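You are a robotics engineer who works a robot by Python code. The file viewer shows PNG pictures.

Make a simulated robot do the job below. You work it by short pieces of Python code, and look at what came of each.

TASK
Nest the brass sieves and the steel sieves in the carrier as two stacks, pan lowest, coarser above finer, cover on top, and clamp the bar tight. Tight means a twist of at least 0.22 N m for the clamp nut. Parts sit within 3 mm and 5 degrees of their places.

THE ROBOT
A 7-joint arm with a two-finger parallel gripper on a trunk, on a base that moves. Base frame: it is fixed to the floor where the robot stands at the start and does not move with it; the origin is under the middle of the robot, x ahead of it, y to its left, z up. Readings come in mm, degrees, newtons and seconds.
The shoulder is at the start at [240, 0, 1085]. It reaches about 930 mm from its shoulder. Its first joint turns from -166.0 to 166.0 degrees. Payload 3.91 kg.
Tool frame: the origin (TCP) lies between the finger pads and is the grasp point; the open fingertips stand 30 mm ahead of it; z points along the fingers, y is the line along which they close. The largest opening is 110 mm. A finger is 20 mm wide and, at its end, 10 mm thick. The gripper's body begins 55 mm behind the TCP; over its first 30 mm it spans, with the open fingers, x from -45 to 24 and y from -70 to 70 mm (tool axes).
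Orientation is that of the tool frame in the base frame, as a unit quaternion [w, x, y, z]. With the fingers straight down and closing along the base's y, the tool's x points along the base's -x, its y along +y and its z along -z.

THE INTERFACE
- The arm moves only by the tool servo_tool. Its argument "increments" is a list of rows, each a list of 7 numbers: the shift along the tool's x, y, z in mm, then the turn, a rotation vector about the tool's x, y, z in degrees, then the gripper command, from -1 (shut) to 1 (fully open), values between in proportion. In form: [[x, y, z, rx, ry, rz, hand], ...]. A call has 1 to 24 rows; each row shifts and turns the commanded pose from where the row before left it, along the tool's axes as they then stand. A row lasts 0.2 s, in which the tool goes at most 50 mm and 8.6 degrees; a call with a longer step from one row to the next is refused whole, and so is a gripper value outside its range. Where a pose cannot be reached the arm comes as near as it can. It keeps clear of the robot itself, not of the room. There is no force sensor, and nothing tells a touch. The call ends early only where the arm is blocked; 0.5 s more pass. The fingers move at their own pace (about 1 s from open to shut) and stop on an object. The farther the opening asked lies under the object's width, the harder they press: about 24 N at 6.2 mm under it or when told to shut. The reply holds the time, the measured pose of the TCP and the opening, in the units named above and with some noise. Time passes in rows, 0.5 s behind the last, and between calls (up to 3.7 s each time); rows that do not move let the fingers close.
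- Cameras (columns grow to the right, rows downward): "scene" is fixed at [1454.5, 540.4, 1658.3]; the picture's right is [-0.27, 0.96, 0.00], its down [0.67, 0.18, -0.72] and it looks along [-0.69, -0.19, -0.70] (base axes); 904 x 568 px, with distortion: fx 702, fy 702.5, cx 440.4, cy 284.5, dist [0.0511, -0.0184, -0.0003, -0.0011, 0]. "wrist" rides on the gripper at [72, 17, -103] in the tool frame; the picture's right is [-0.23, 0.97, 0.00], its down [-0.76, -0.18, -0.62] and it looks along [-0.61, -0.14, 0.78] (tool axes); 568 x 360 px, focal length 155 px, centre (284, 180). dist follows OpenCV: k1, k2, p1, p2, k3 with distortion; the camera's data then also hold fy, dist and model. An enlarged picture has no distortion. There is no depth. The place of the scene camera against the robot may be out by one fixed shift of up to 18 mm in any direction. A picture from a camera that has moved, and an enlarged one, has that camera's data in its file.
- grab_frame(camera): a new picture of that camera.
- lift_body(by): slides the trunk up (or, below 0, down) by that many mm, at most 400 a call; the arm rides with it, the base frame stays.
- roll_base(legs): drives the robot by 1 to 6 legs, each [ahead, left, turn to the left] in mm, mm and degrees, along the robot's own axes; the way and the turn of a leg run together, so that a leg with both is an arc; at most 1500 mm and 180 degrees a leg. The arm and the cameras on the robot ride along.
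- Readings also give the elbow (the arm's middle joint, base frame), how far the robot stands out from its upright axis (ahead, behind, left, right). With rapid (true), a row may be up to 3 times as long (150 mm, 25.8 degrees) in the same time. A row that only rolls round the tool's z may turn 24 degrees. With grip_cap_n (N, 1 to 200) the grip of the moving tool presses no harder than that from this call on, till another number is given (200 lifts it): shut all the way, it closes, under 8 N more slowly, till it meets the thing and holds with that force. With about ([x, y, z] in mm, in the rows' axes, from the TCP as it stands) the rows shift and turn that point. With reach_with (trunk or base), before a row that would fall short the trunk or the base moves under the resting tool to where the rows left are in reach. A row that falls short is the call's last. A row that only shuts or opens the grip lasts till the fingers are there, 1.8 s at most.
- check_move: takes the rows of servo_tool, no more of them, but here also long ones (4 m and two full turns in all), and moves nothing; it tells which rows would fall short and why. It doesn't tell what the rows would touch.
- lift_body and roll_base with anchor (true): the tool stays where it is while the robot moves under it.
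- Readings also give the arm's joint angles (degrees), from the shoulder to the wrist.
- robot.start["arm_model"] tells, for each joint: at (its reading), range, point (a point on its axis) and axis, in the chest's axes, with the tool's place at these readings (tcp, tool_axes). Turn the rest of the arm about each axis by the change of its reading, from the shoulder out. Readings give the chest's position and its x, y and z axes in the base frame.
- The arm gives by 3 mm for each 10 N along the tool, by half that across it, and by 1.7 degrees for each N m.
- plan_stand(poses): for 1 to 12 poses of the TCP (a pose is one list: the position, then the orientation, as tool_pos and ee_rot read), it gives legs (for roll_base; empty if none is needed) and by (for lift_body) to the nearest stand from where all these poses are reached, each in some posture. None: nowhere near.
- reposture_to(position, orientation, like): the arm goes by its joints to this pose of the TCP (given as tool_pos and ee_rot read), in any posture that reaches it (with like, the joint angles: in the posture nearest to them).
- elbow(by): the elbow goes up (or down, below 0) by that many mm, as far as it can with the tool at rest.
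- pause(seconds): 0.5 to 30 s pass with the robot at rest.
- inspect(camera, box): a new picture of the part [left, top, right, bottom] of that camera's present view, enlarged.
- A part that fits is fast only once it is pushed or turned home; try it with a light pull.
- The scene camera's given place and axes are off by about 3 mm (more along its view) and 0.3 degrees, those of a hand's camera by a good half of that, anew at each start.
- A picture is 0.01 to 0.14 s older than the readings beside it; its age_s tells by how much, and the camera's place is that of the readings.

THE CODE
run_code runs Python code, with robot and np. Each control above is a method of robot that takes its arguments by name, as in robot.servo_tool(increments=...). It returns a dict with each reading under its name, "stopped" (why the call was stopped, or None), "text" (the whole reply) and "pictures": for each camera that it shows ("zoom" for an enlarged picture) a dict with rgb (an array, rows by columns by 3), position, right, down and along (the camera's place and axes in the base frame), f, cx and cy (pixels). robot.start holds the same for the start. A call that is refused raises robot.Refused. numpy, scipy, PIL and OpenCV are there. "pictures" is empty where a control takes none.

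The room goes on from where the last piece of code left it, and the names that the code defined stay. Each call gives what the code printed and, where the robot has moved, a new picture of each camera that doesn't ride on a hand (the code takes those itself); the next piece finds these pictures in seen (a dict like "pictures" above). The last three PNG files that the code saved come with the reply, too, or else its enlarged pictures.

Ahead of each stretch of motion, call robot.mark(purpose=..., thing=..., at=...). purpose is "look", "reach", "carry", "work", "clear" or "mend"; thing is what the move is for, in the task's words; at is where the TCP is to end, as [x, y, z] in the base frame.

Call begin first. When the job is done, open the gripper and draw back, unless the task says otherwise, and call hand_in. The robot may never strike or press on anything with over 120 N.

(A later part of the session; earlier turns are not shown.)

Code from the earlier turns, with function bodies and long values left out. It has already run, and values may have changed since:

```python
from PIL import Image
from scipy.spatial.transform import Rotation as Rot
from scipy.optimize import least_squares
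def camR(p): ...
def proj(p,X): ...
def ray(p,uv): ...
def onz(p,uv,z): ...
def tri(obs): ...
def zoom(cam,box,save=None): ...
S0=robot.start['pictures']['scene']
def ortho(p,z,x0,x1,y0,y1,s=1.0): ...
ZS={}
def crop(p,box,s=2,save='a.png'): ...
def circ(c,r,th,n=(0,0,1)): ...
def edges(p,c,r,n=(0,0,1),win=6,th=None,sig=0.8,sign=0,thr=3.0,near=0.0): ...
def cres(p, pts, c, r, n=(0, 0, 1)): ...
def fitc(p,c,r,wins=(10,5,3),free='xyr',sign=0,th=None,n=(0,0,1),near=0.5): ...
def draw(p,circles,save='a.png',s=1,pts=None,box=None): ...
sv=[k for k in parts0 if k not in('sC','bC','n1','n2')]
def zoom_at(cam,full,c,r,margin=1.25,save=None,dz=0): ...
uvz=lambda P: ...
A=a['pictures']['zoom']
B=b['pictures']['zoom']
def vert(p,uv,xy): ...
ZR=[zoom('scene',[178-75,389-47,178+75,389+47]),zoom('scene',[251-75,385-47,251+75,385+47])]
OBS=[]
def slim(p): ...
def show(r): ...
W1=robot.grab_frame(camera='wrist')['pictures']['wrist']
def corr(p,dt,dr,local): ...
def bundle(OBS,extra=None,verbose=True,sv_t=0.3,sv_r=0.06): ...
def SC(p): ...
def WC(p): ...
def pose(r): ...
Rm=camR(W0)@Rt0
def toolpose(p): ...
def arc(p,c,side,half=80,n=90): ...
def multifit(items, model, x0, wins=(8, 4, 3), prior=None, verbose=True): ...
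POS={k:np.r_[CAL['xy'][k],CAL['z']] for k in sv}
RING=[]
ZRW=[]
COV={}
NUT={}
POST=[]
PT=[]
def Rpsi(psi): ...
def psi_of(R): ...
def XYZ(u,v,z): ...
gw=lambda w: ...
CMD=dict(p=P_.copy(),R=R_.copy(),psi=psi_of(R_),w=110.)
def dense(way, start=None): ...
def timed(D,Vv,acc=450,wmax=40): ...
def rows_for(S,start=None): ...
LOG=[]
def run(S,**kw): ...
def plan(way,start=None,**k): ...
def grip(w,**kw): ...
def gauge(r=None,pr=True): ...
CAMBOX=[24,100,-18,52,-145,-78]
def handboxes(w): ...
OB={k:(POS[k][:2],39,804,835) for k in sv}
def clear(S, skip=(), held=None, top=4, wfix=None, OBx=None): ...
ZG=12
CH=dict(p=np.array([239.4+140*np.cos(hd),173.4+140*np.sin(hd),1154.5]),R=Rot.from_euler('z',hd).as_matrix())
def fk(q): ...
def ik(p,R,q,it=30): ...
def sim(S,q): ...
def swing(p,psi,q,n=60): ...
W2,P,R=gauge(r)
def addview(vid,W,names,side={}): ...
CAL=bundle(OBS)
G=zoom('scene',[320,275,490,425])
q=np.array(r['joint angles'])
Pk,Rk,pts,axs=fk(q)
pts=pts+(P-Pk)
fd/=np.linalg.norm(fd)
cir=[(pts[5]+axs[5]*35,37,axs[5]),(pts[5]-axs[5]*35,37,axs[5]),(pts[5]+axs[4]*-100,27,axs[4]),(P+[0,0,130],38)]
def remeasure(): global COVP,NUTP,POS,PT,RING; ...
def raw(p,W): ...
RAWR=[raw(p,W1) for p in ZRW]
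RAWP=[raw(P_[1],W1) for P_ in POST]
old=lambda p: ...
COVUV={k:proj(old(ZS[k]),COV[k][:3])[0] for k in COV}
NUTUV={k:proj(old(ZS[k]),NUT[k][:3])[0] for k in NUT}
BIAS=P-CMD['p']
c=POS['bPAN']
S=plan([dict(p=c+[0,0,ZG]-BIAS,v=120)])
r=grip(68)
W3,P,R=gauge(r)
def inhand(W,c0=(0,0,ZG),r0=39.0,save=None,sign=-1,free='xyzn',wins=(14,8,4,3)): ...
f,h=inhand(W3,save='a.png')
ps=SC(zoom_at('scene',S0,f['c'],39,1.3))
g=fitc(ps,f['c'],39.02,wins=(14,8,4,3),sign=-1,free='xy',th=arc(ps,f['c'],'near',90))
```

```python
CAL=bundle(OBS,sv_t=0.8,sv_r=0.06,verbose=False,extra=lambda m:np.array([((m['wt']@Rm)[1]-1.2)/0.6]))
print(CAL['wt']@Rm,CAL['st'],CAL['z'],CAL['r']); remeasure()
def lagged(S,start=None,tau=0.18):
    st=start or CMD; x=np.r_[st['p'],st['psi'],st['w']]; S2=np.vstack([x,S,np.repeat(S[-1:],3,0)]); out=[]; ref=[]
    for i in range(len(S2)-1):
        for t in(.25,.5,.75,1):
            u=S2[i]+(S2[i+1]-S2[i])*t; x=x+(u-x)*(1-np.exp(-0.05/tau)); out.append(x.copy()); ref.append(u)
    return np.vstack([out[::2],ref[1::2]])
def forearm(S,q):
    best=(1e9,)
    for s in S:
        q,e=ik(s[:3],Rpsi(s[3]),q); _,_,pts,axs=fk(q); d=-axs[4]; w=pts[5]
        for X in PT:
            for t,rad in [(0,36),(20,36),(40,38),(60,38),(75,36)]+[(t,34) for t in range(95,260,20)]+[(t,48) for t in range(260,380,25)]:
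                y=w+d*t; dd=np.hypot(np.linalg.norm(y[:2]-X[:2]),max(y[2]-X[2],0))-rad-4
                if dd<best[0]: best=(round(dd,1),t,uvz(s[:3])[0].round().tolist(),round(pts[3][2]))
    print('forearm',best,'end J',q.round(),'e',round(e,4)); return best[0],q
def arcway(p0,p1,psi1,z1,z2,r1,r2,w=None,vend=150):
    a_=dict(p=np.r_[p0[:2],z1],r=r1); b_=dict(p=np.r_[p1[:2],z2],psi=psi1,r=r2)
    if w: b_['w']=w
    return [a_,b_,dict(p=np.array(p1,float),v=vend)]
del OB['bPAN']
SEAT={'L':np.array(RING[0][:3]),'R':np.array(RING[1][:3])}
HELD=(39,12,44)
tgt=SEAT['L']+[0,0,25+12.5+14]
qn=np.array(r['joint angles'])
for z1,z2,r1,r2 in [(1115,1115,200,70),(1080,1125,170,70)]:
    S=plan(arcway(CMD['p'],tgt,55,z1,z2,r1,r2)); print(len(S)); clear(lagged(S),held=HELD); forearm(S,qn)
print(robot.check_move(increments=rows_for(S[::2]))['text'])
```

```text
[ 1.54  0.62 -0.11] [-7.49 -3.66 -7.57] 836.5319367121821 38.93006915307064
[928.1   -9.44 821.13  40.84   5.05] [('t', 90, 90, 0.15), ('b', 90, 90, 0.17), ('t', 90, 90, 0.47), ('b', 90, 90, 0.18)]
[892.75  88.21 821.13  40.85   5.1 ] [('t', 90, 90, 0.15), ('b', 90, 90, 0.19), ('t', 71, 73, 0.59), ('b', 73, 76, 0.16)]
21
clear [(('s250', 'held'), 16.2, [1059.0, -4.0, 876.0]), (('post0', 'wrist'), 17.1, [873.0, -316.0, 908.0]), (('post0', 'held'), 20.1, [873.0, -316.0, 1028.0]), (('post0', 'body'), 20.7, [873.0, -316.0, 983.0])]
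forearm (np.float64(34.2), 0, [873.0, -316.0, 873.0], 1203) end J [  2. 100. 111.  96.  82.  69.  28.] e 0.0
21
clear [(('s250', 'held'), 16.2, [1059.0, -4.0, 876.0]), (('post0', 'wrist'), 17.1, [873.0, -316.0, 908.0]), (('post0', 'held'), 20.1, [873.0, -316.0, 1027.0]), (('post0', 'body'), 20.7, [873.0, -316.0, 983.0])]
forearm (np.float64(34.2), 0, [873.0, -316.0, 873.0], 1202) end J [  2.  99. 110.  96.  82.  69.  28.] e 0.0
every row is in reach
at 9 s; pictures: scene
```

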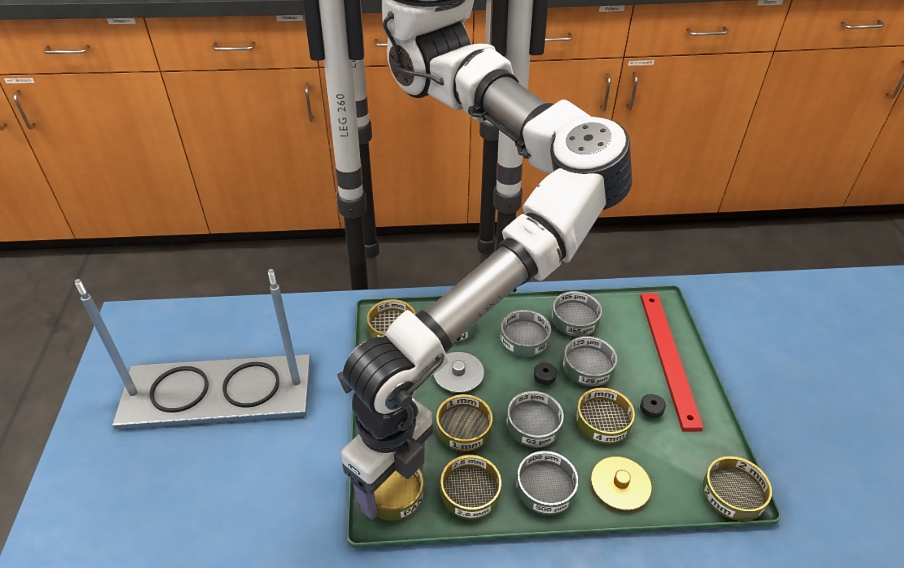

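```python
tgt=SEAT['L']+[0,0,25+12.5+60]
S=plan(arcway(CMD['p'],tgt,55,1080,1125,170,70)); clear(lagged(S),held=HELD)
robot.mark(purpose='carry',thing='brass pan',at=[float(x) for x in SEAT['L']+[0,0,37.5]])
r=run(S); W4,P,R=gauge(r)
f,h=inhand(W4)
Image.fromarray(W4['rgb']).resize((1136,720),Image.LANCZOS).save('a.png')
G=zoom('scene',[40,170,400,440],'b.png')
```

```text
clear [(('s250', 'held'), 16.2, [1059.0, -4.0, 875.0]), (('post0', 'wrist'), 17.1, [873.0, -316.0, 919.0]), (('post0', 'held'), 20.1, [873.0, -316.0, 1040.0]), (('post0', 'body'), 20.7, [873.0, -316.0, 981.0])]
tcp uvz [ 873.06 -316.84  918.72] err [ 0.62 -1.04  0.09] rot err [-0.01 -0.05  0.02]
 w 77.0 J [-0.5, 97.6, 101.1, 97.7, 83.8, 78.1, 28.0] elbow [ 881.33   39.32 1196.  ] read-gauge [ 0.28  1.37 -0.72] t 13.3
in hand [-0.98 -0.74 12.47] world [929.7   -9.73 906.26] tilt [-0.35  0.08] 153 0.23
at 13 s; pictures: scene, a.png, b.png
```

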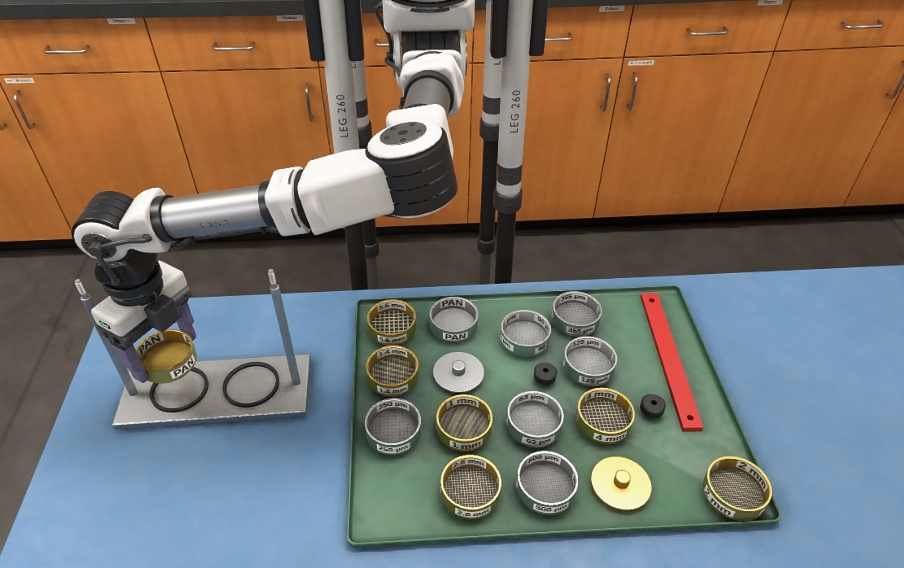

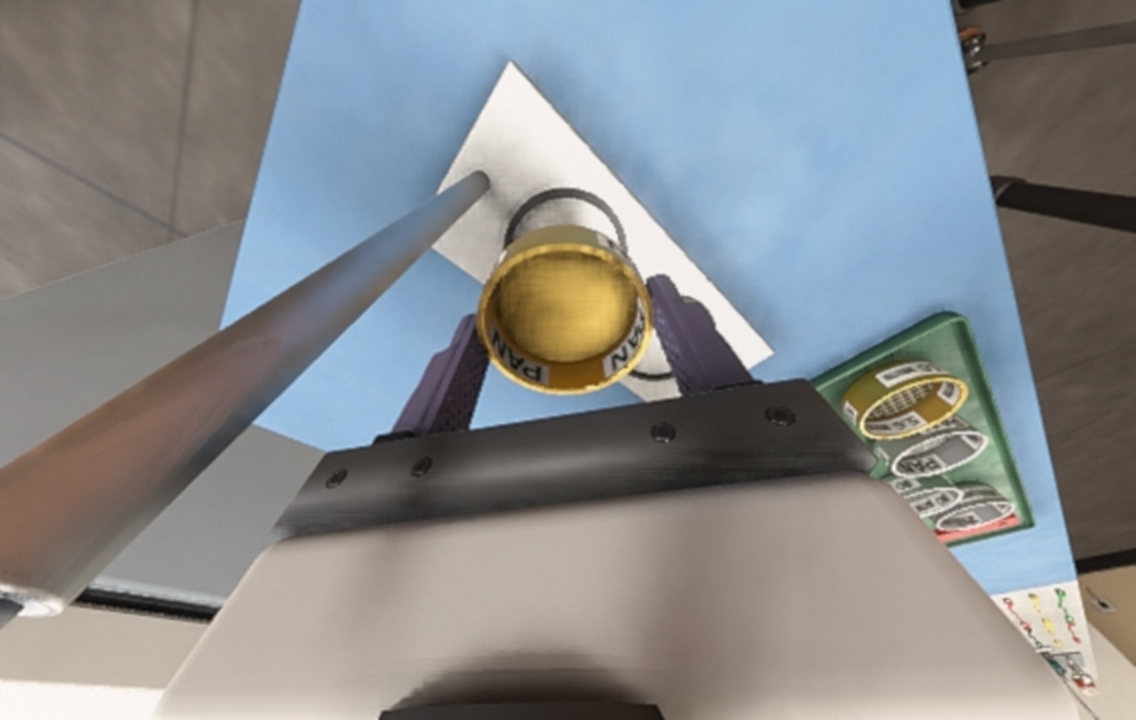

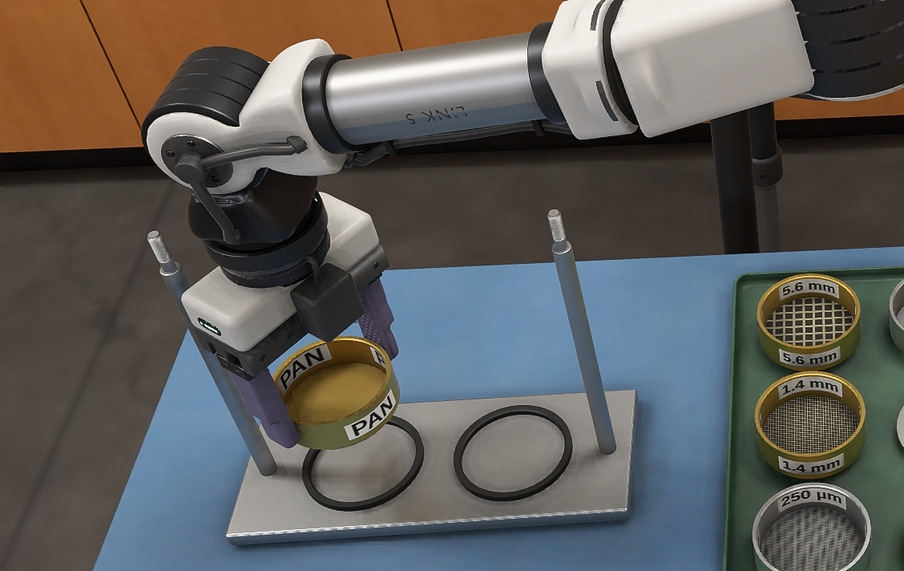

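```python
def hover(W,seat,ring=False,c0=(0,0,ZG),save=None,r0=39.0,half=70):
    f,h=inhand(W,c0,r0); c=f['c']
    q=WC(zoom_at('wrist',W,seat,42,1.2))
    if ring:
        x=multifit([(q,'b','near',1,half)],lambda x:{'b':(np.r_[x,seat[2]-5.08],40.9)},seat[:2],wins=(14,8,4,3),verbose=False); cc=(np.r_[x,seat[2]-5.08],40.9)
    else:
        x=multifit([(q,'t','near',-1,half)],lambda x:{'t':(np.r_[x,seat[2]],39.05)},seat[:2],wins=(10,6,4,3),verbose=False); cc=(np.r_[x,seat[2]],39.05)
    dw=c[:2]-x
    ps=SC(zoom_at('scene',S0,c,42,1.3,dz=-50))
    g=fitc(ps,c,CAL['r']+0.02,wins=(14,8,4,3),sign=-1,free='xy',n=f['n']); dsn=g['c'][:2]-seat[:2]
    print('offset wrist',dw,'scene',dsn,g['N'],round(g['rms'],2),'gauge shift',x-seat[:2],'rim z',round(c[2],2))
    if save:
        draw(q,[cc,(c,39,f['n'])],'a.png',2); draw(ps,[(g['c'],CAL['r'],f['n']),(g['c']-[0,0,25],CAL['r'],f['n']),(seat,40.9 if ring else CAL['r'])],'b.png',1)
    return dict(dw=dw,ds=dsn,c=c,h=h,n=f['n'],N=g['N'])
hv=hover(W4,SEAT['L'],ring=True,save=True)
```

```text
in hand [-0.98 -0.73 12.46] world [929.7   -9.73 906.27] tilt [-0.35  0.08] 154 0.24
offset wrist [0.29 1.49] scene [ 0.91 -1.95] 35 0.5 gauge shift [ 1.31 -1.79] rim z 906.27
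at 13 s; pictures: a.png, b.png
```

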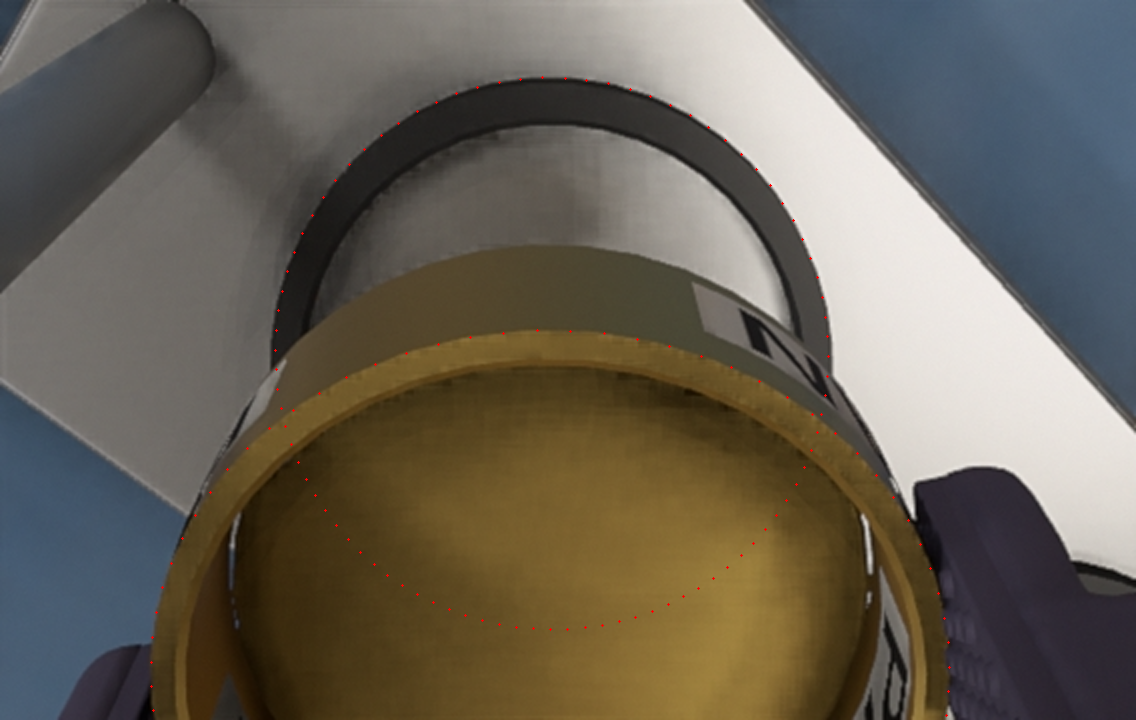

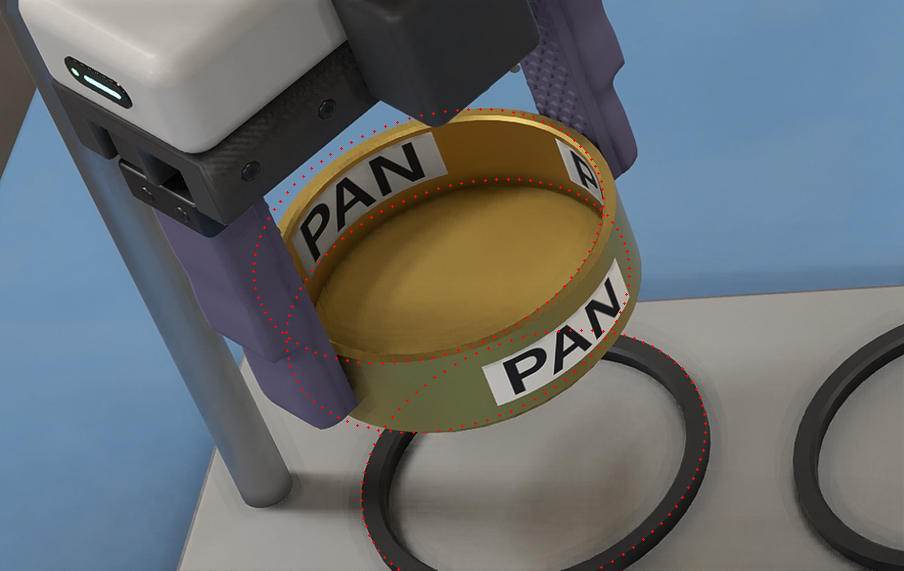

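```python
def scenefit(c,n=(0,0,1),H=25.05,save=None,r=None,wins=(7,4,2.5)):
    r=r or CAL['r']+0.02; n=np.array(n,float)
    ps=SC(zoom_at('scene',S0,c,42,1.3,dz=-40))
    x=multifit([(ps,'t','far',0,85),(ps,'b','near',0,85)],lambda x:{'t':(np.r_[x,c[2]],r,n),'b':(np.r_[x,c[2]]-n*H,r,n)},c[:2],wins=wins,verbose=True)
    if save: draw(ps,[(np.r_[x,c[2]],r,n),(np.r_[x,c[2]]-n*H,r,n)],save,1)
    return x
def hover(W,seat,ring=False,c0=(0,0,ZG),save=None,r0=39.0,half=70,H=25.05,sign=-1):
    f,h=inhand(W,c0,r0,sign=sign); c=f['c']
    q=WC(zoom_at('wrist',W,seat,42,1.2))
    if ring:
        x=multifit([(q,'b','near',1,half)],lambda x:{'b':(np.r_[x,seat[2]-5.08],40.9)},seat[:2],wins=(14,8,4,3),verbose=False); cc=(np.r_[x,seat[2]-5.08],40.9)
    else:
        x=multifit([(q,'t','near',-1,half)],lambda x:{'t':(np.r_[x,seat[2]],39.05)},seat[:2],wins=(14,8,4,3),verbose=True); cc=(np.r_[x,seat[2]],39.05)
    dw=c[:2]-x
    dsn=scenefit(np.r_[seat[:2]+dw,c[2]],f['n'],H=H,save='b.png' if save else None)-seat[:2]
    print('offset wrist',dw,'scene',dsn,'gauge shift',x-seat[:2],'rim z',round(c[2],2))
    if save: draw(q,[cc,(c,39,f['n'])],'a.png',2)
    return dict(dw=dw,ds=dsn,c=c,h=h,n=f['n'])
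hv=hover(W4,SEAT['L'],ring=True,save=True)
```

```text
in hand [-0.98 -0.74 12.47] world [929.7   -9.73 906.26] tilt [-0.35  0.08] 153 0.22
[927.98  -8.64] [('t', 67, 68, 0.23), ('b', 54, 77, 0.39)]
offset wrist [0.3  1.49] scene [-0.11  0.79] gauge shift [ 1.31 -1.79] rim z 906.26
at 13 s; pictures: b.png, a.png
```

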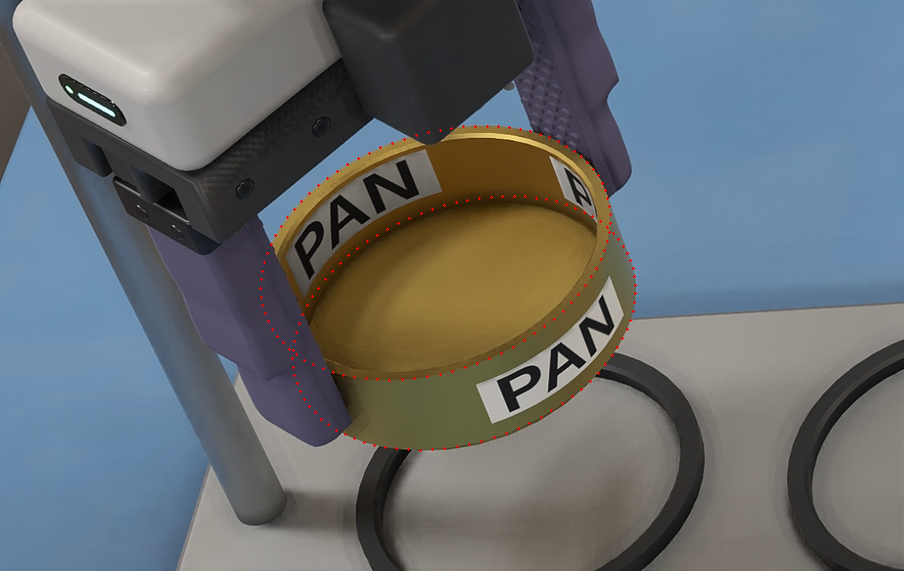

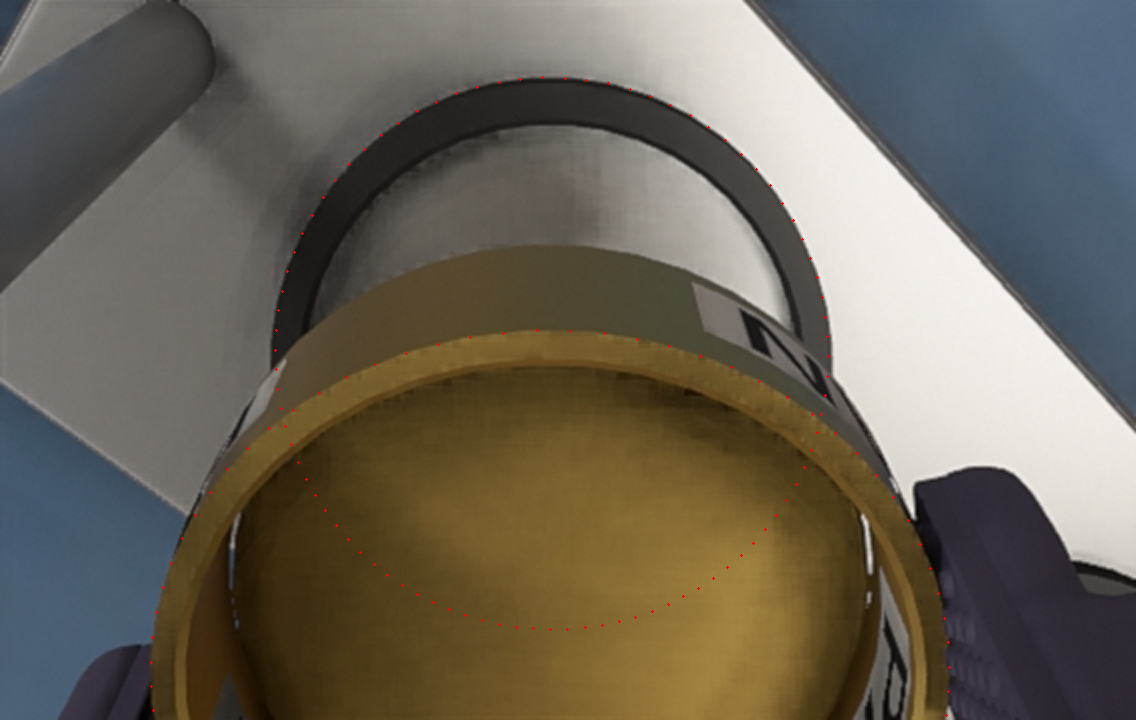

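```python
p=CMD['p']+[-0.25,-1.35,-51]
r=run(plan([dict(p=p,v=100)])); W5,P,R=gauge(r)
hv=hover(W5,SEAT['L'],ring=True,save=True,half=55)
```

```text
tcp uvz [ 872.32 -316.39  867.79] err [0.02 0.49 0.15] rot err [-0.01  0.02 -0.03]
 w 77.0 J [0.7, 93.7, 105.2, 96.3, 87.9, 74.5, 27.6] elbow [ 882.67   32.28 1168.1 ] read-gauge [ 0.24 -0.31 -0.79] t 14.7
in hand [-0.99 -0.73 12.44] world [928.83  -9.54 855.35] tilt [-0.24  0.01] 146 0.26
[928.45  -9.35] [('t', 48, 59, 0.24), ('b', 75, 77, 0.21)]
offset wrist [0.62 0.58] scene [0.35 0.09] gauge shift [ 0.12 -0.69] rim z 855.35
at 15 s; pictures: scene, b.png, a.png
```

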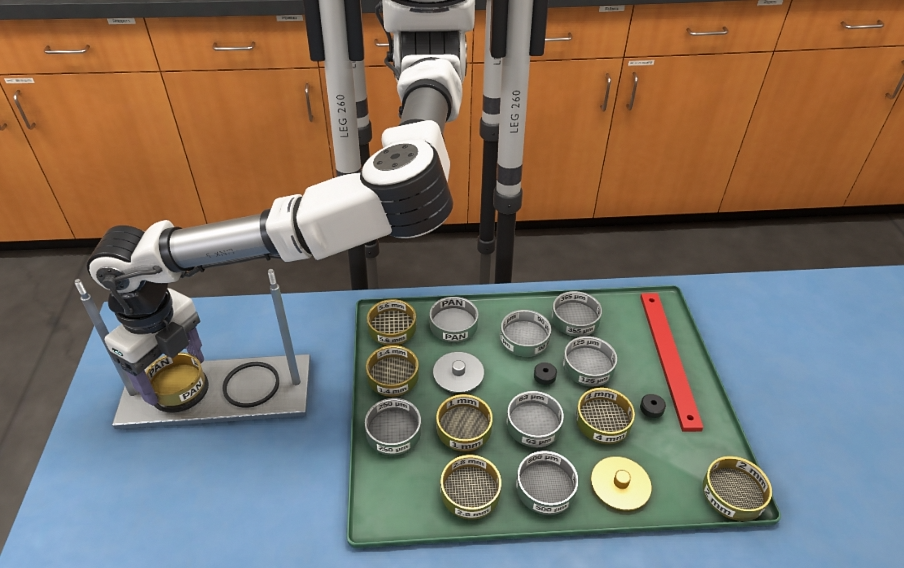

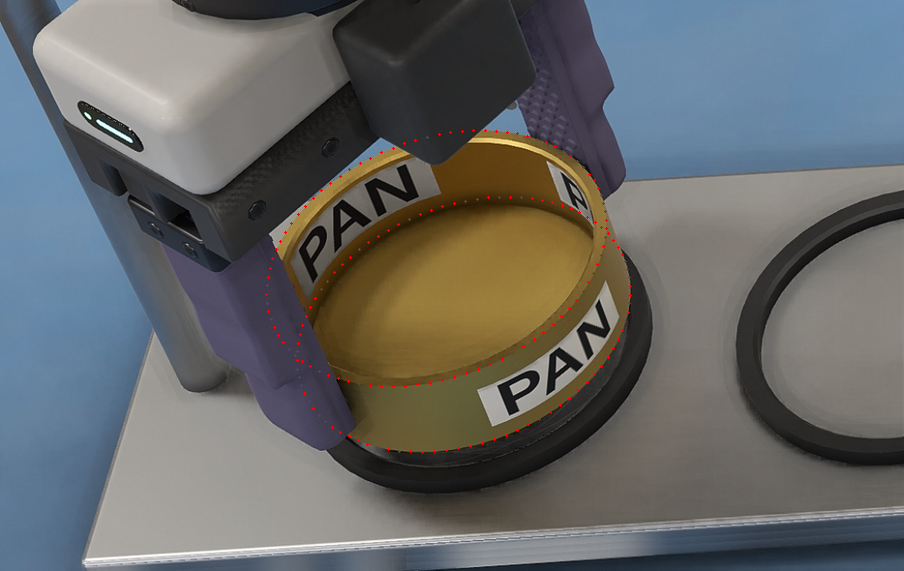

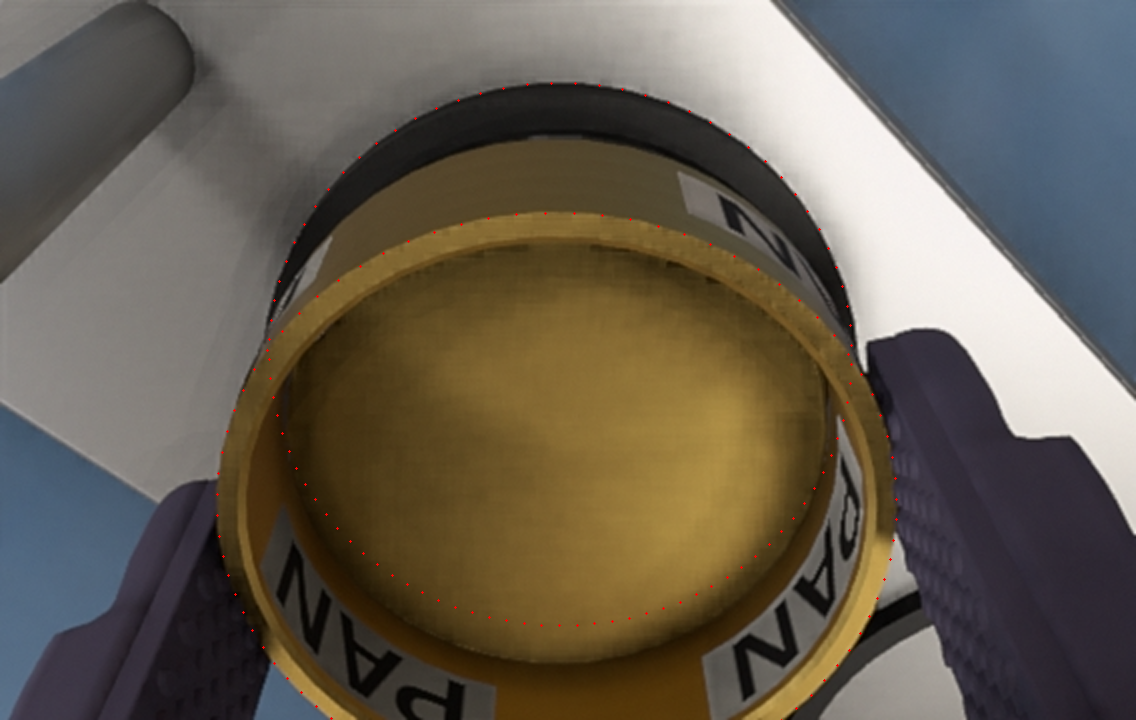

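```python
p=CMD['p']+[-0.55,-0.45,-10.7]
r=run(plan([dict(p=CMD['p']+[-0.55,-0.45,-2],v=25),dict(p=p,v=25)])); W6,P,R=gauge(r)
hv=hover(W6,SEAT['L'],ring=True,save=True,half=45)
```

```text
tcp uvz [ 871.44 -317.72  859.05] err [ 0.18 -0.61  2.11] rot err [ 0.14  0.18 -0.04]
 w 77.0 J [1.0, 92.9, 105.9, 95.8, 88.4, 74.0, 27.6] elbow [ 882.34   31.02 1162.8 ] read-gauge [-1.08  1.34 -0.55] t 15.8
in hand [-0.96 -0.75 12.39] world [928.42 -11.1  846.66] tilt [-0.1  -0.13] 135 0.27
[927.65 -10.27] [('t', 50, 59, 0.27), ('b', 77, 78, 0.13)]
offset wrist [-0.14 -0.38] scene [-0.45 -0.83] gauge shift [ 0.46 -1.28] rim z 846.66
at 16 s; pictures: scene, b.png, a.png
```

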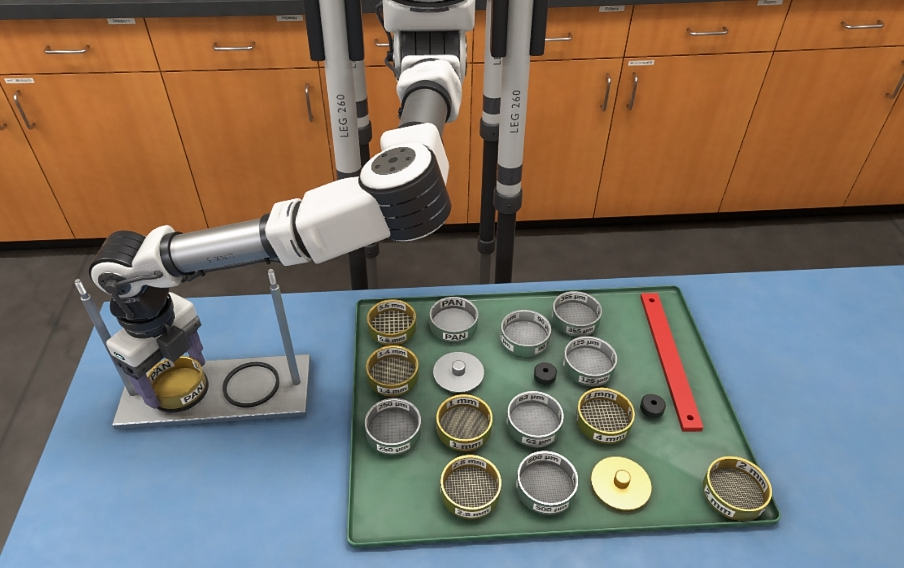

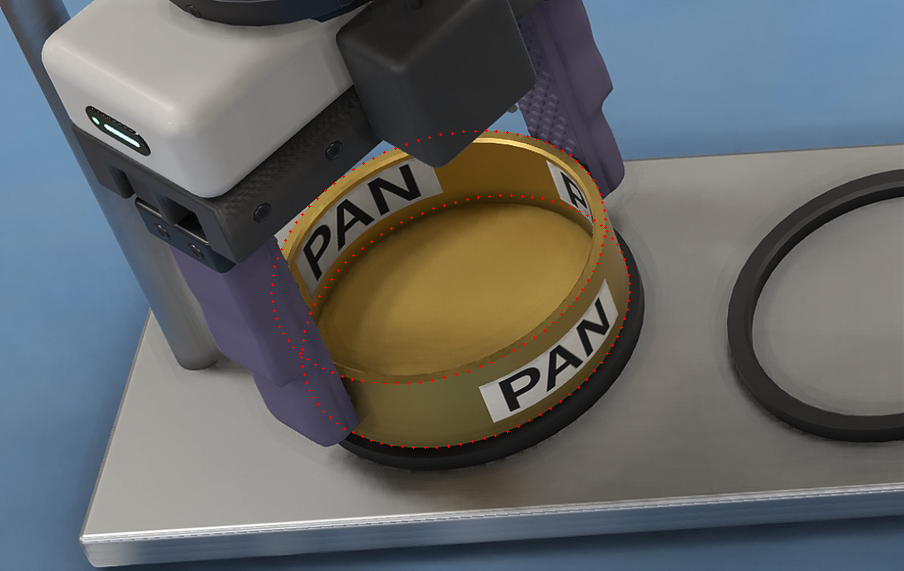

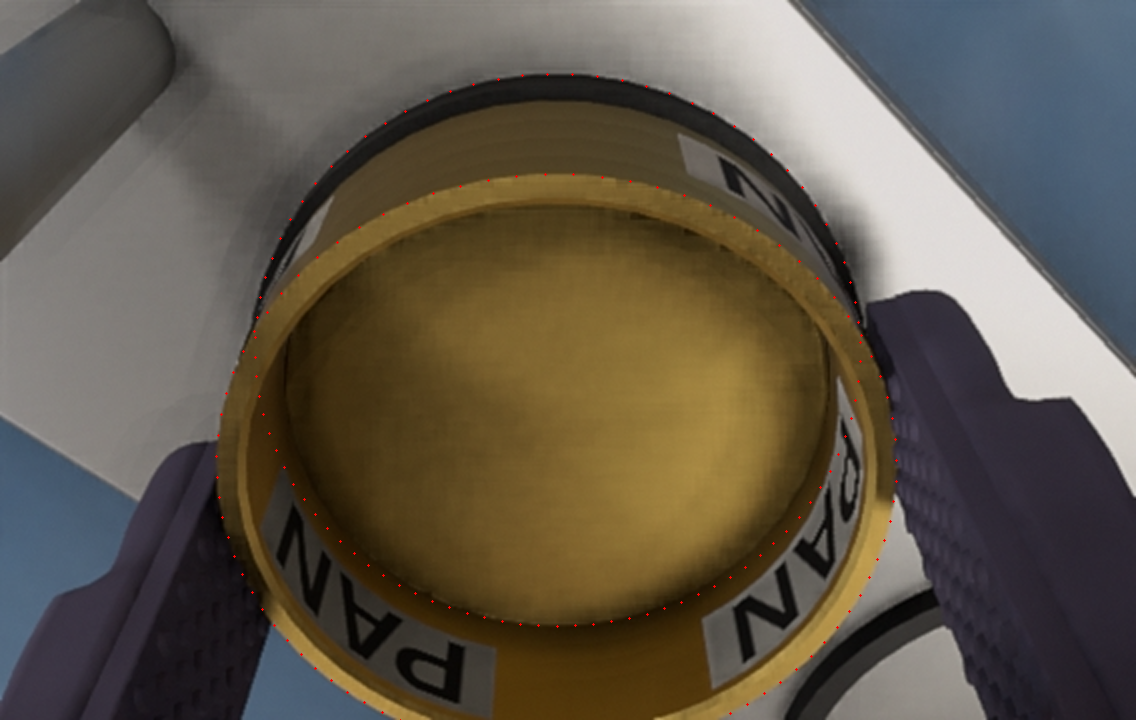

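```python
TOP={'L':np.r_[SEAT['L'][:2],846.7]}
OB['stackL']=(SEAT['L'][:2],39,815,846.7)
robot.mark(purpose='clear',thing='brass pan',at=[float(x) for x in np.r_[CMD['p'][:2],1100]])
r=grip(94)
p0=CMD['p'].copy()
way=[dict(p=np.r_[p0[:2],1115],r=80),dict(p=XYZ(850,-60,1115),psi=47,w=96,r=80),dict(p=XYZ(830,45,1010))]
S=plan(way); print(len(S)); clear(lagged(S),skip=('stackL',)); _,q=forearm(S,np.array(r['joint angles']))
ck=robot.check_move(increments=rows_for(S))['text']; print(ck); assert 'every row' in ck
r=run(S); W,P,R=gauge(r); b0=r['robot x, y, heading']
ps=SC(zoom_at('scene',S0,TOP['L'],42,1.3,dz=-30)); g=fitc(ps,TOP['L'],CAL['r'],wins=(8,4,3),sign=-1,free='xyn'); print(g['c'],np.degrees(g['n'][:2]),g['N'],g['rms'])
draw(ps,[(g['c'],CAL['r'])],'a.png',1)
```

```text
17
clear [(('post0', 'wrist'), 15.7, [871.0, -317.0, 857.0]), (('post0', 'body'), 18.8, [871.0, -317.0, 857.0]), (('post0', 'cam'), 26.2, [871.0, -317.0, 857.0]), (('post1', 'tip-'), 33.9, [850.0, -82.0, 1102.0])]
forearm (np.float64(29.7), 0, [871.0, -317.0, 865.0], 1167) end J [-65.  96.  80. 140.  79.  92.  57.] e 0.0
every row is in reach
tcp uvz [ 828.72   43.91 1007.63] err [-0.85 -1.45 -2.37] rot err [-0.2   0.08 -0.27]
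 w 95.9 J [-65.6, 95.3, 80.2, 140.0, 79.0, 92.1, 57.0] elbow [ 708.71  384.79 1191.9 ] read-gauge [ 0.16 -0.45 -0.03] t 20.4
[927.7  -10.23 846.7 ] [ 0.05 -0.  ] 135 0.17393765870488295
at 20 s; pictures: scene, a.png
```

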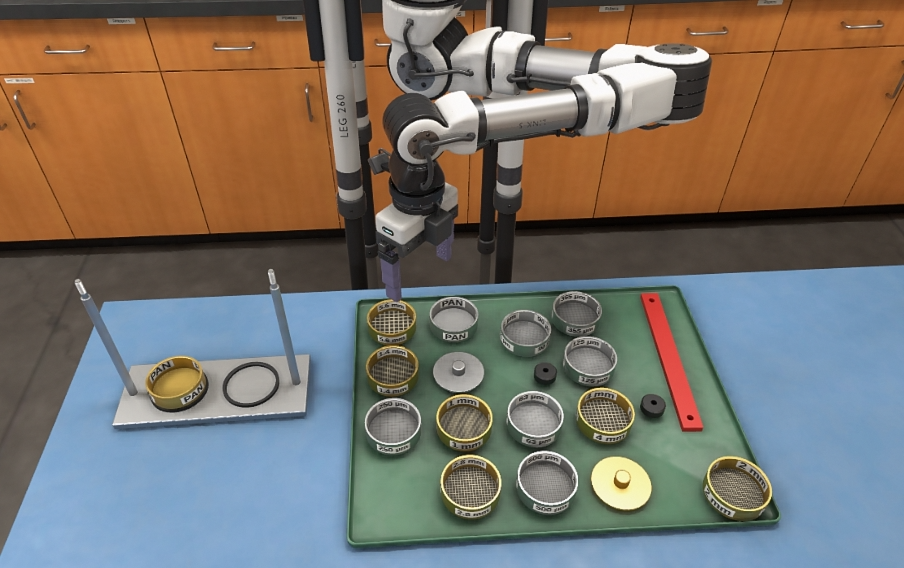

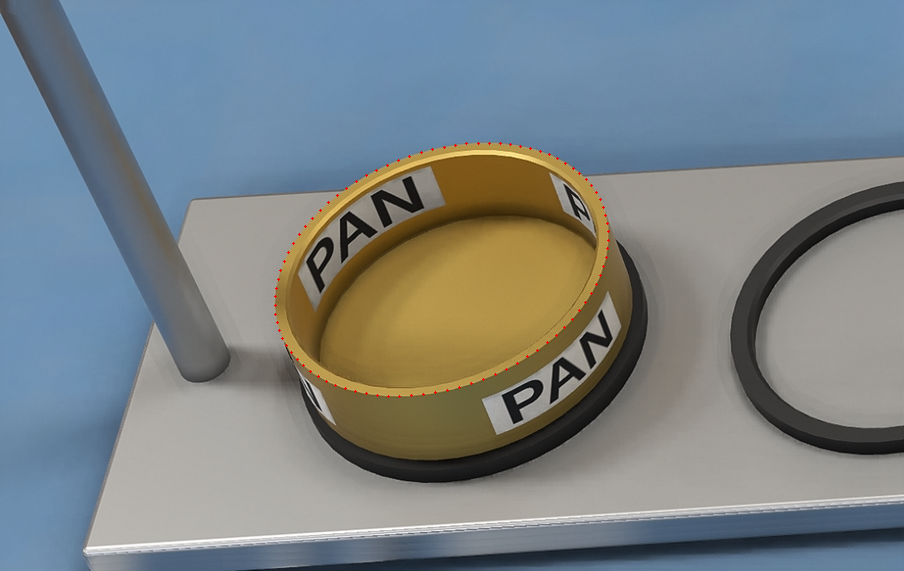

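```python
def visible(W,c,r=39):
    uv=proj(WC(W),circ(c,r,np.linspace(0,6.28,24))); d=(c-W['position'])@W['along']
    lim=215-(uv[:,0]-170)*0.115
    return d>40 and uv[:,0].min()>2 and uv[:,0].max()<566 and uv[:,1].min()>2 and (uv[:,1]<lim).mean()>0.8
def locate(W,vid=None,nmax=6):
    names=[k for k in sv if k in OB and visible(W,POS[k])]
    names=sorted(names,key=lambda k:np.linalg.norm(POS[k]-W['position']))[:nmax]; data=[]
    for k in names:
        p=zoom_at('wrist',W,POS[k],39.1); f=fitc(WC(p),POS[k],39.05,wins=(16,8,4,3),sign=-1,free='xyr')
        if f['N']>110 and f['rms']<0.3:
            data.append((p,k,f['pts']))
            if vid is not None: OBS.append((vid,'wrist',slim(p),k,f['pts']))
    def res(x): return np.concatenate([(cres(corr(WC(p),x[:3],x[3:],False),pts[::3],POS[k],CAL['r'])-CAL['dr'][1])/0.3 for p,k,pts in data]+[x[:3]/3,x[3:]/0.2])
    s=least_squares(res,np.zeros(6),loss='soft_l1'); P,R=toolpose(corr(W,s.x[:3],s.x[3:],False))
    print('locate',[d[1] for d in data],s.x,'err vs cmd',P-CMD['p'],np.degrees(Rot.from_matrix(R@CMD['R'].T).as_rotvec()))
    return P,R
Pa,Ra=locate(W,5); ea=Pa-CMD['p']; eR=Ra@CMD['R'].T
robot.mark(purpose='reach',thing='steel pan',at=[float(x) for x in POS['sPAN']+[0,0,ZG]])
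r=robot.roll_base(legs=[[-36,44,0]]); show(r)
W,P,R=gauge(r); Pb,Rb=locate(W,6)
dR=Rb@Ra.T; dyaw=np.degrees(Rot.from_matrix(dR).as_rotvec()); print('moved',uvz(Pb-Pa),dyaw)
```

```text
locate ['b5.6', 'sPAN', 'b1.4', 's250', 'b1'] [-1.42  0.61  0.18  0.02 -0.07  0.06] err vs cmd [-2.2  -0.77 -2.12] [-0.19  0.01 -0.21]
{'stopped': None, 't': 21.7, 'tool_pos': [719.7, 346.5, 1007.7], 'ee_rot': [-0.001, -0.544, 0.839, 0.0], 'width': 95.9, 'joint angles': [-65.7, 95.3, 80.2, 139.9, 79.0, 92.1, 57.1], 'elbow': [496.2, 624.9, 1193.9], 'robot x, y, heading': [191.8, 203.0, 17.9], 'chest position': [326.7, 246.1, 1153.6]}
tcp uvz [ 793.89   88.11 1008.08] err [-48.34  28.76  -1.92] rot err [-0.14 -0.02 -0.29]
 w 95.9 J [-65.7, 95.3, 80.2, 139.9, 79.0, 92.1, 57.1] elbow [ 674.85  425.78 1193.9 ] read-gauge [-0.45  0.95 -0.38] t 21.7
locate ['b5.6', 'sPAN', 'b1.4', 's90', 's250', 'b1'] [-0.28  0.56  0.01 -0.03  0.02 -0.01] err vs cmd [-48.65  29.25  -1.96] [-0.17  0.   -0.31]
moved [[-33.91  43.68   0.16]] [ 0.02 -0.01 -0.1 ]
at 22 s; pictures: scene, 147_zoom.png, 148_zoom.png, 149_zoom.png
```

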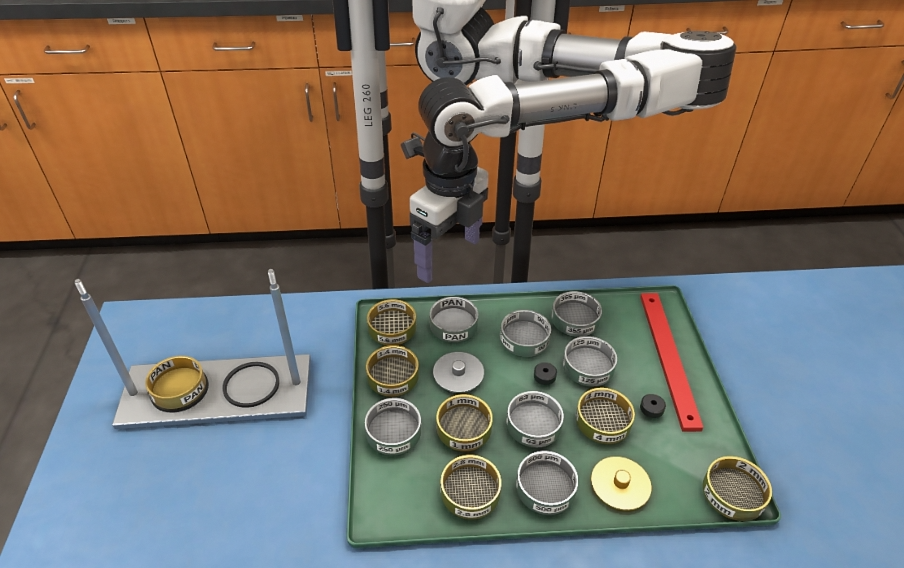

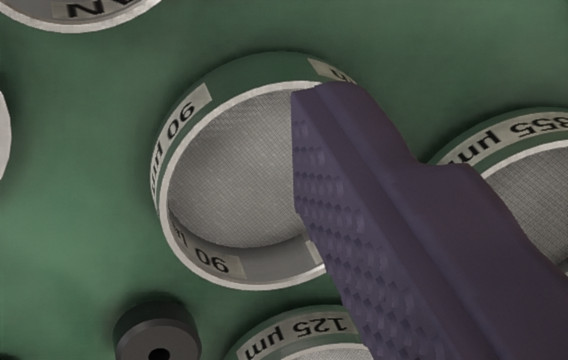

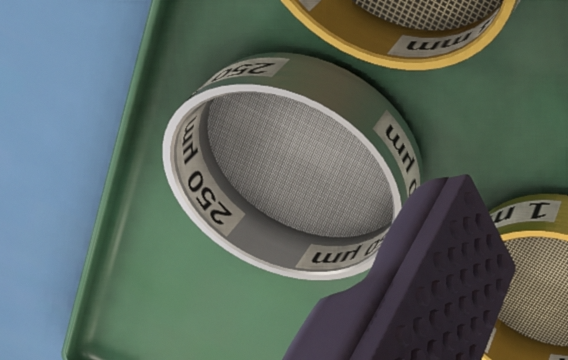

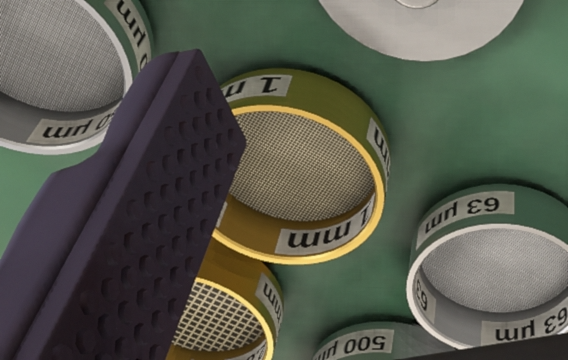

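```python
zoom('scene',[380,120,520,290],'c.png')
CMD.update(p=Pb.copy(),R=Rb.copy(),psi=psi_of(Rb))
hd=np.radians(17.97); CH.update(p=np.array([192.3+140*np.cos(hd),203.2+140*np.sin(hd),1154.0]),R=Rot.from_euler('z',hd).as_matrix())
c=POS['sPAN']
S=plan([dict(p=c+[0,0,ZG+75],psi=45,w=96,r=45),dict(p=c+[0,0,ZG],v=130)]); clear(lagged(S))
ck=robot.check_move(increments=rows_for(S))['text']; print(ck); assert 'every row' in ck
r=run(S); W,P,R=gauge(r); Pc,Rc=locate(W,7)
f,h=inhand(W,save='a.png')
```

```text
clear [(('sPAN', 'tip+'), 8.6, [766.0, 99.0, 862.0]), (('sPAN', 'tip-'), 9.0, [766.0, 99.0, 856.0]), (('sPAN', 'f+'), 15.4, [766.0, 99.0, 849.0]), (('sPAN', 'f-'), 15.4, [766.0, 99.0, 849.0])]
every row is in reach
tcp uvz [766.75  97.94 849.4 ] err [ 1.   -0.44  0.87] rot err [-0.2   0.13  0.22]
 w 95.9 J [-68.3, 85.3, 109.3, 142.7, 108.1, 82.3, 57.1] elbow [ 660.3  440.2 1114.3] read-gauge [ 0.71  0.74 -0.5 ] t 23.5
locate ['b5.6', 'b1.4'] [-0.62  0.69  0.79  0.05  0.12  0.04] err vs cmd [0.11 0.36 1.61] [-0.16  0.25  0.26]
in hand [-0.92  0.58 11.55] world [691.14 346.9  837.85] tilt [ 5.48 -3.58] 28 0.49
at 24 s; pictures: scene, c.png, a.png
```

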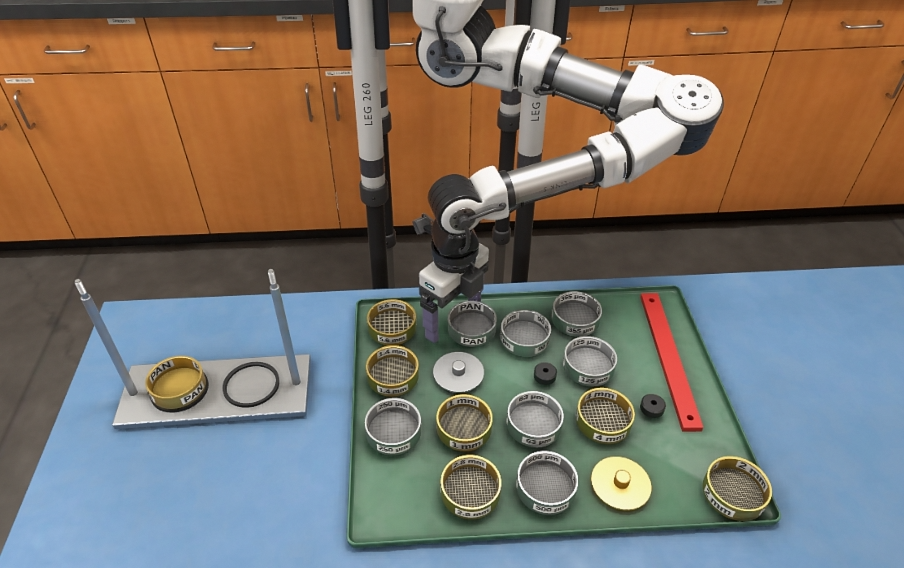

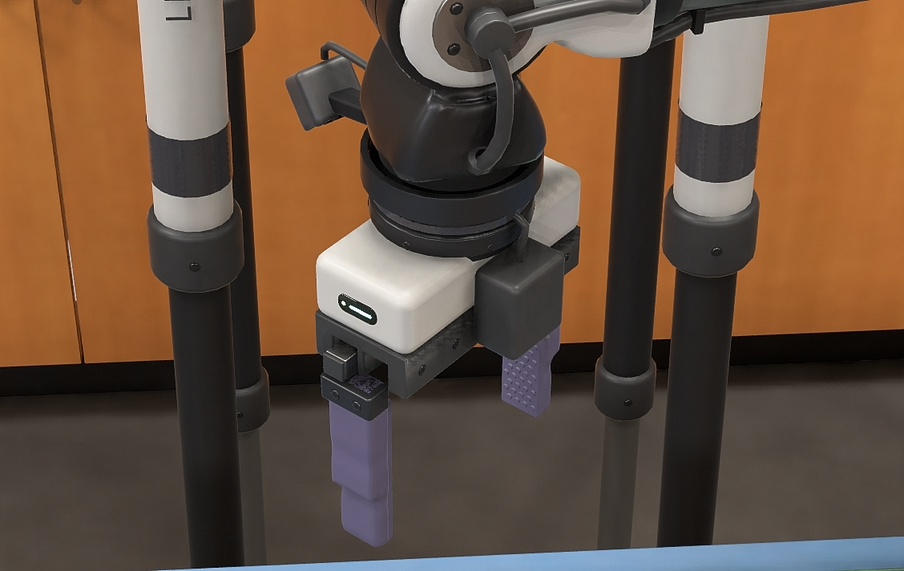

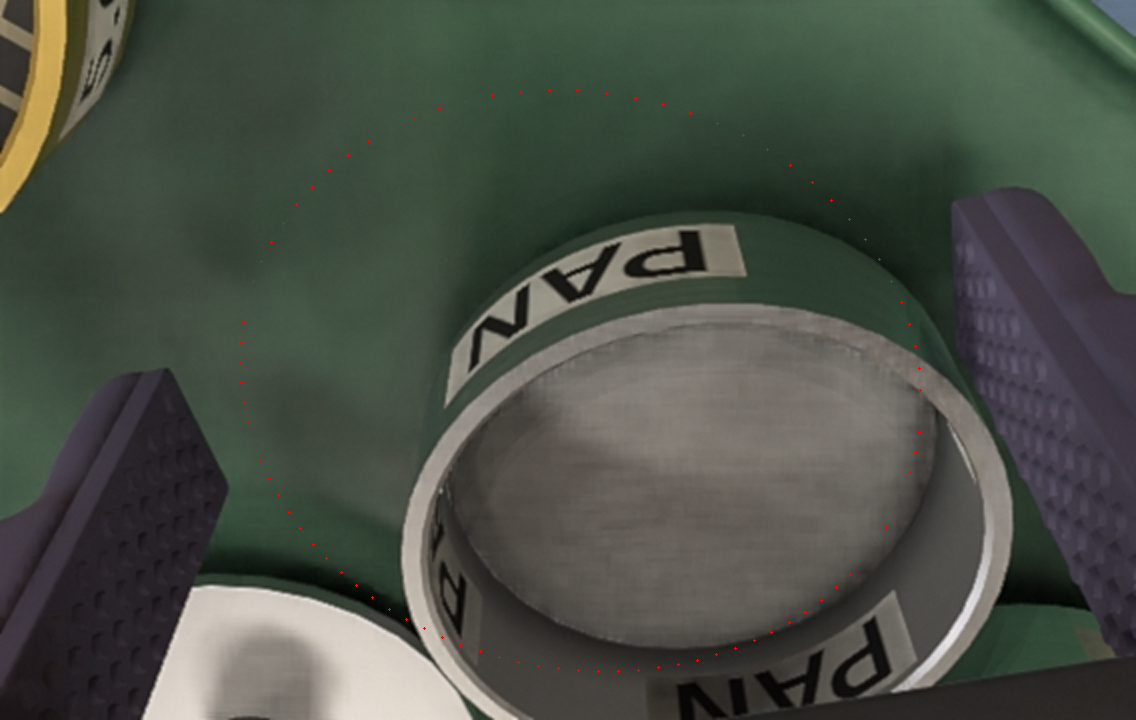

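```python
print(r['text']); print(np.c_[uvz(S[:,:3]),S[:,3:]])
for l in LOG: print(l['t'],l['chest position'],l['trunk travel left (down, up)'],l['robot x, y, heading'])
def survey(names,guess={}):
    out={}
    for k in names:
        c=guess.get(k,POS[k]); ps=SC(zoom_at('scene',S0,c,42,1.3)); g=fitc(ps,c,CAL['r'],wins=(14,8,4,3),sign=-1,free='xy'); g2=fitc(ps,g['c'],CAL['r'],wins=(3,),sign=-1,free='xyn')
        print(k,uvz(g['c'])[0],'moved',uvz(g['c']-POS[k])[0],g['N'],round(g['rms'],2),np.degrees(g2['n'][:2])); out[k]=g['c']
    return out
o=survey([k for k in sv if k in OB],{'sPAN':onz(SC(S0),(472,318),CAL['z'])[0]})
zoom('scene',[360,240,570,400],'a.png')
Image.fromarray(W['rgb']).resize((1136,720),Image.LANCZOS).save('b.png')
print('in tool',Rc.T@(o['sPAN']-Pc))
```

```text
t: 23.5
tool_pos: [692.0, 346.6, 848.9]
ee_rot: [-0.002, -0.534, 0.845, 0.0]
width: 95.9
joint angles: [-68.3, 85.3, 109.3, 142.7, 108.1, 82.3, 57.1]
elbow: [477.7, 633.7, 1114.3]
joints allow a turn about the tool's z of: [120.0, -240.0]
trunk travel left (down, up): [-669.0, 14.0]
robot x, y, heading: [191.5, 203.2, 17.9]
stands out: [576.0, 340.0, 383.0, 340.0]
chest position: [325.6, 246.7, 1155.9]
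chest axes: [[0.9509, 0.3095, 0.0], [-0.3095, 0.9509, 0.0], [0.0, 0.0, 1.0]]
[[ 791.49   89.5  1001.15   46.55   96.  ]
 [ 784.7    91.94  980.5    46.14   96.  ]
 [ 774.16   95.73  946.01   45.5    96.  ]
 [ 767.29   98.21  906.04   45.08   96.  ]
 [ 765.96   98.68  876.56   45.     96.  ]
 [ 765.96   98.68  855.83   45.     96.  ]
 [ 765.96   98.68  848.53   45.     96.  ]]
6.7 [373.0, 214.8, 1154.5] [-669.0, 13.0] [239.8, 173.7, 18.1]
7.9 [373.0, 214.8, 1154.5] [-669.0, 13.0] [239.8, 173.7, 18.1]
8.9 [373.0, 214.8, 1154.5] [-669.0, 13.0] [239.8, 173.7, 18.1]
13.3 [374.6, 216.0, 1153.9] [-669.0, 13.0] [239.8, 173.7, 18.1]
14.7 [374.6, 216.0, 1153.9] [-669.0, 13.0] [239.8, 173.7, 18.1]
15.8 [374.3, 216.2, 1154.0] [-669.0, 13.0] [239.8, 173.7, 18.1]
16.5 [374.4, 216.0, 1153.9] [-669.0, 13.0] [239.8, 173.7, 18.1]
20.4 [374.5, 216.0, 1153.9] [-669.0, 13.0] [239.8, 173.7, 18.1]
23.5 [325.6, 246.7, 1155.9] [-669.0, 14.0] [191.5, 203.2, 17.9]
b5.6 [765.36  -1.26 836.53] moved [0.05 0.01 0.  ] 180 0.15 [0.06 0.02]
sPAN [777.23 127.06 836.53] moved [11.28 28.38  0.  ] 153 0.19 [0.04 0.02]
s90 [803.55 209.43 836.53] moved [0.04 0.02 0.  ] 180 0.15 [ 0.07 -0.02]
s355 [767.11 298.56 836.53] moved [-0.04  0.04  0.  ] 179 0.14 [ 0.03 -0.  ]
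s125 [867.08 297.96 836.53] moved [-0.01  0.04  0.  ] 180 0.16 [ 0.08 -0.  ]
b1.4 [865.28  -1.9  836.53] moved [ 0.05 -0.    0.  ] 180 0.16 [0.08 0.01]
s250 [965.17  -2.52 836.53] moved [-0.04  0.04  0.  ] 180 0.15 [0.07 0.  ]
b1 [965.79  97.42 836.53] moved [-0.01  0.01  0.  ] 180 0.17 [0.1  0.03]
s63 [966.37 197.38 836.53] moved [-0.02 -0.02  0.  ] 180 0.14 [ 0.07 -0.  ]
b4 [967.05 297.35 836.53] moved [0.04 0.02 0.  ] 180 0.22 [0.15 0.01]
b2.8 [1065.77   96.88  836.53] moved [0.03 0.05 0.  ] 180 0.21 [0.14 0.02]
s500 [1066.32  196.79  836.53] moved [ 0.01 -0.02  0.  ] 180 0.17 [ 0.09 -0.  ]
b2 [1089.39  439.65  836.53] moved [0.01 0.03 0.  ] 180 0.23 [ 0.12 -0.03]
in tool [-27.78  11.87  13.52]
at 24 s; pictures: a.png, b.png
```

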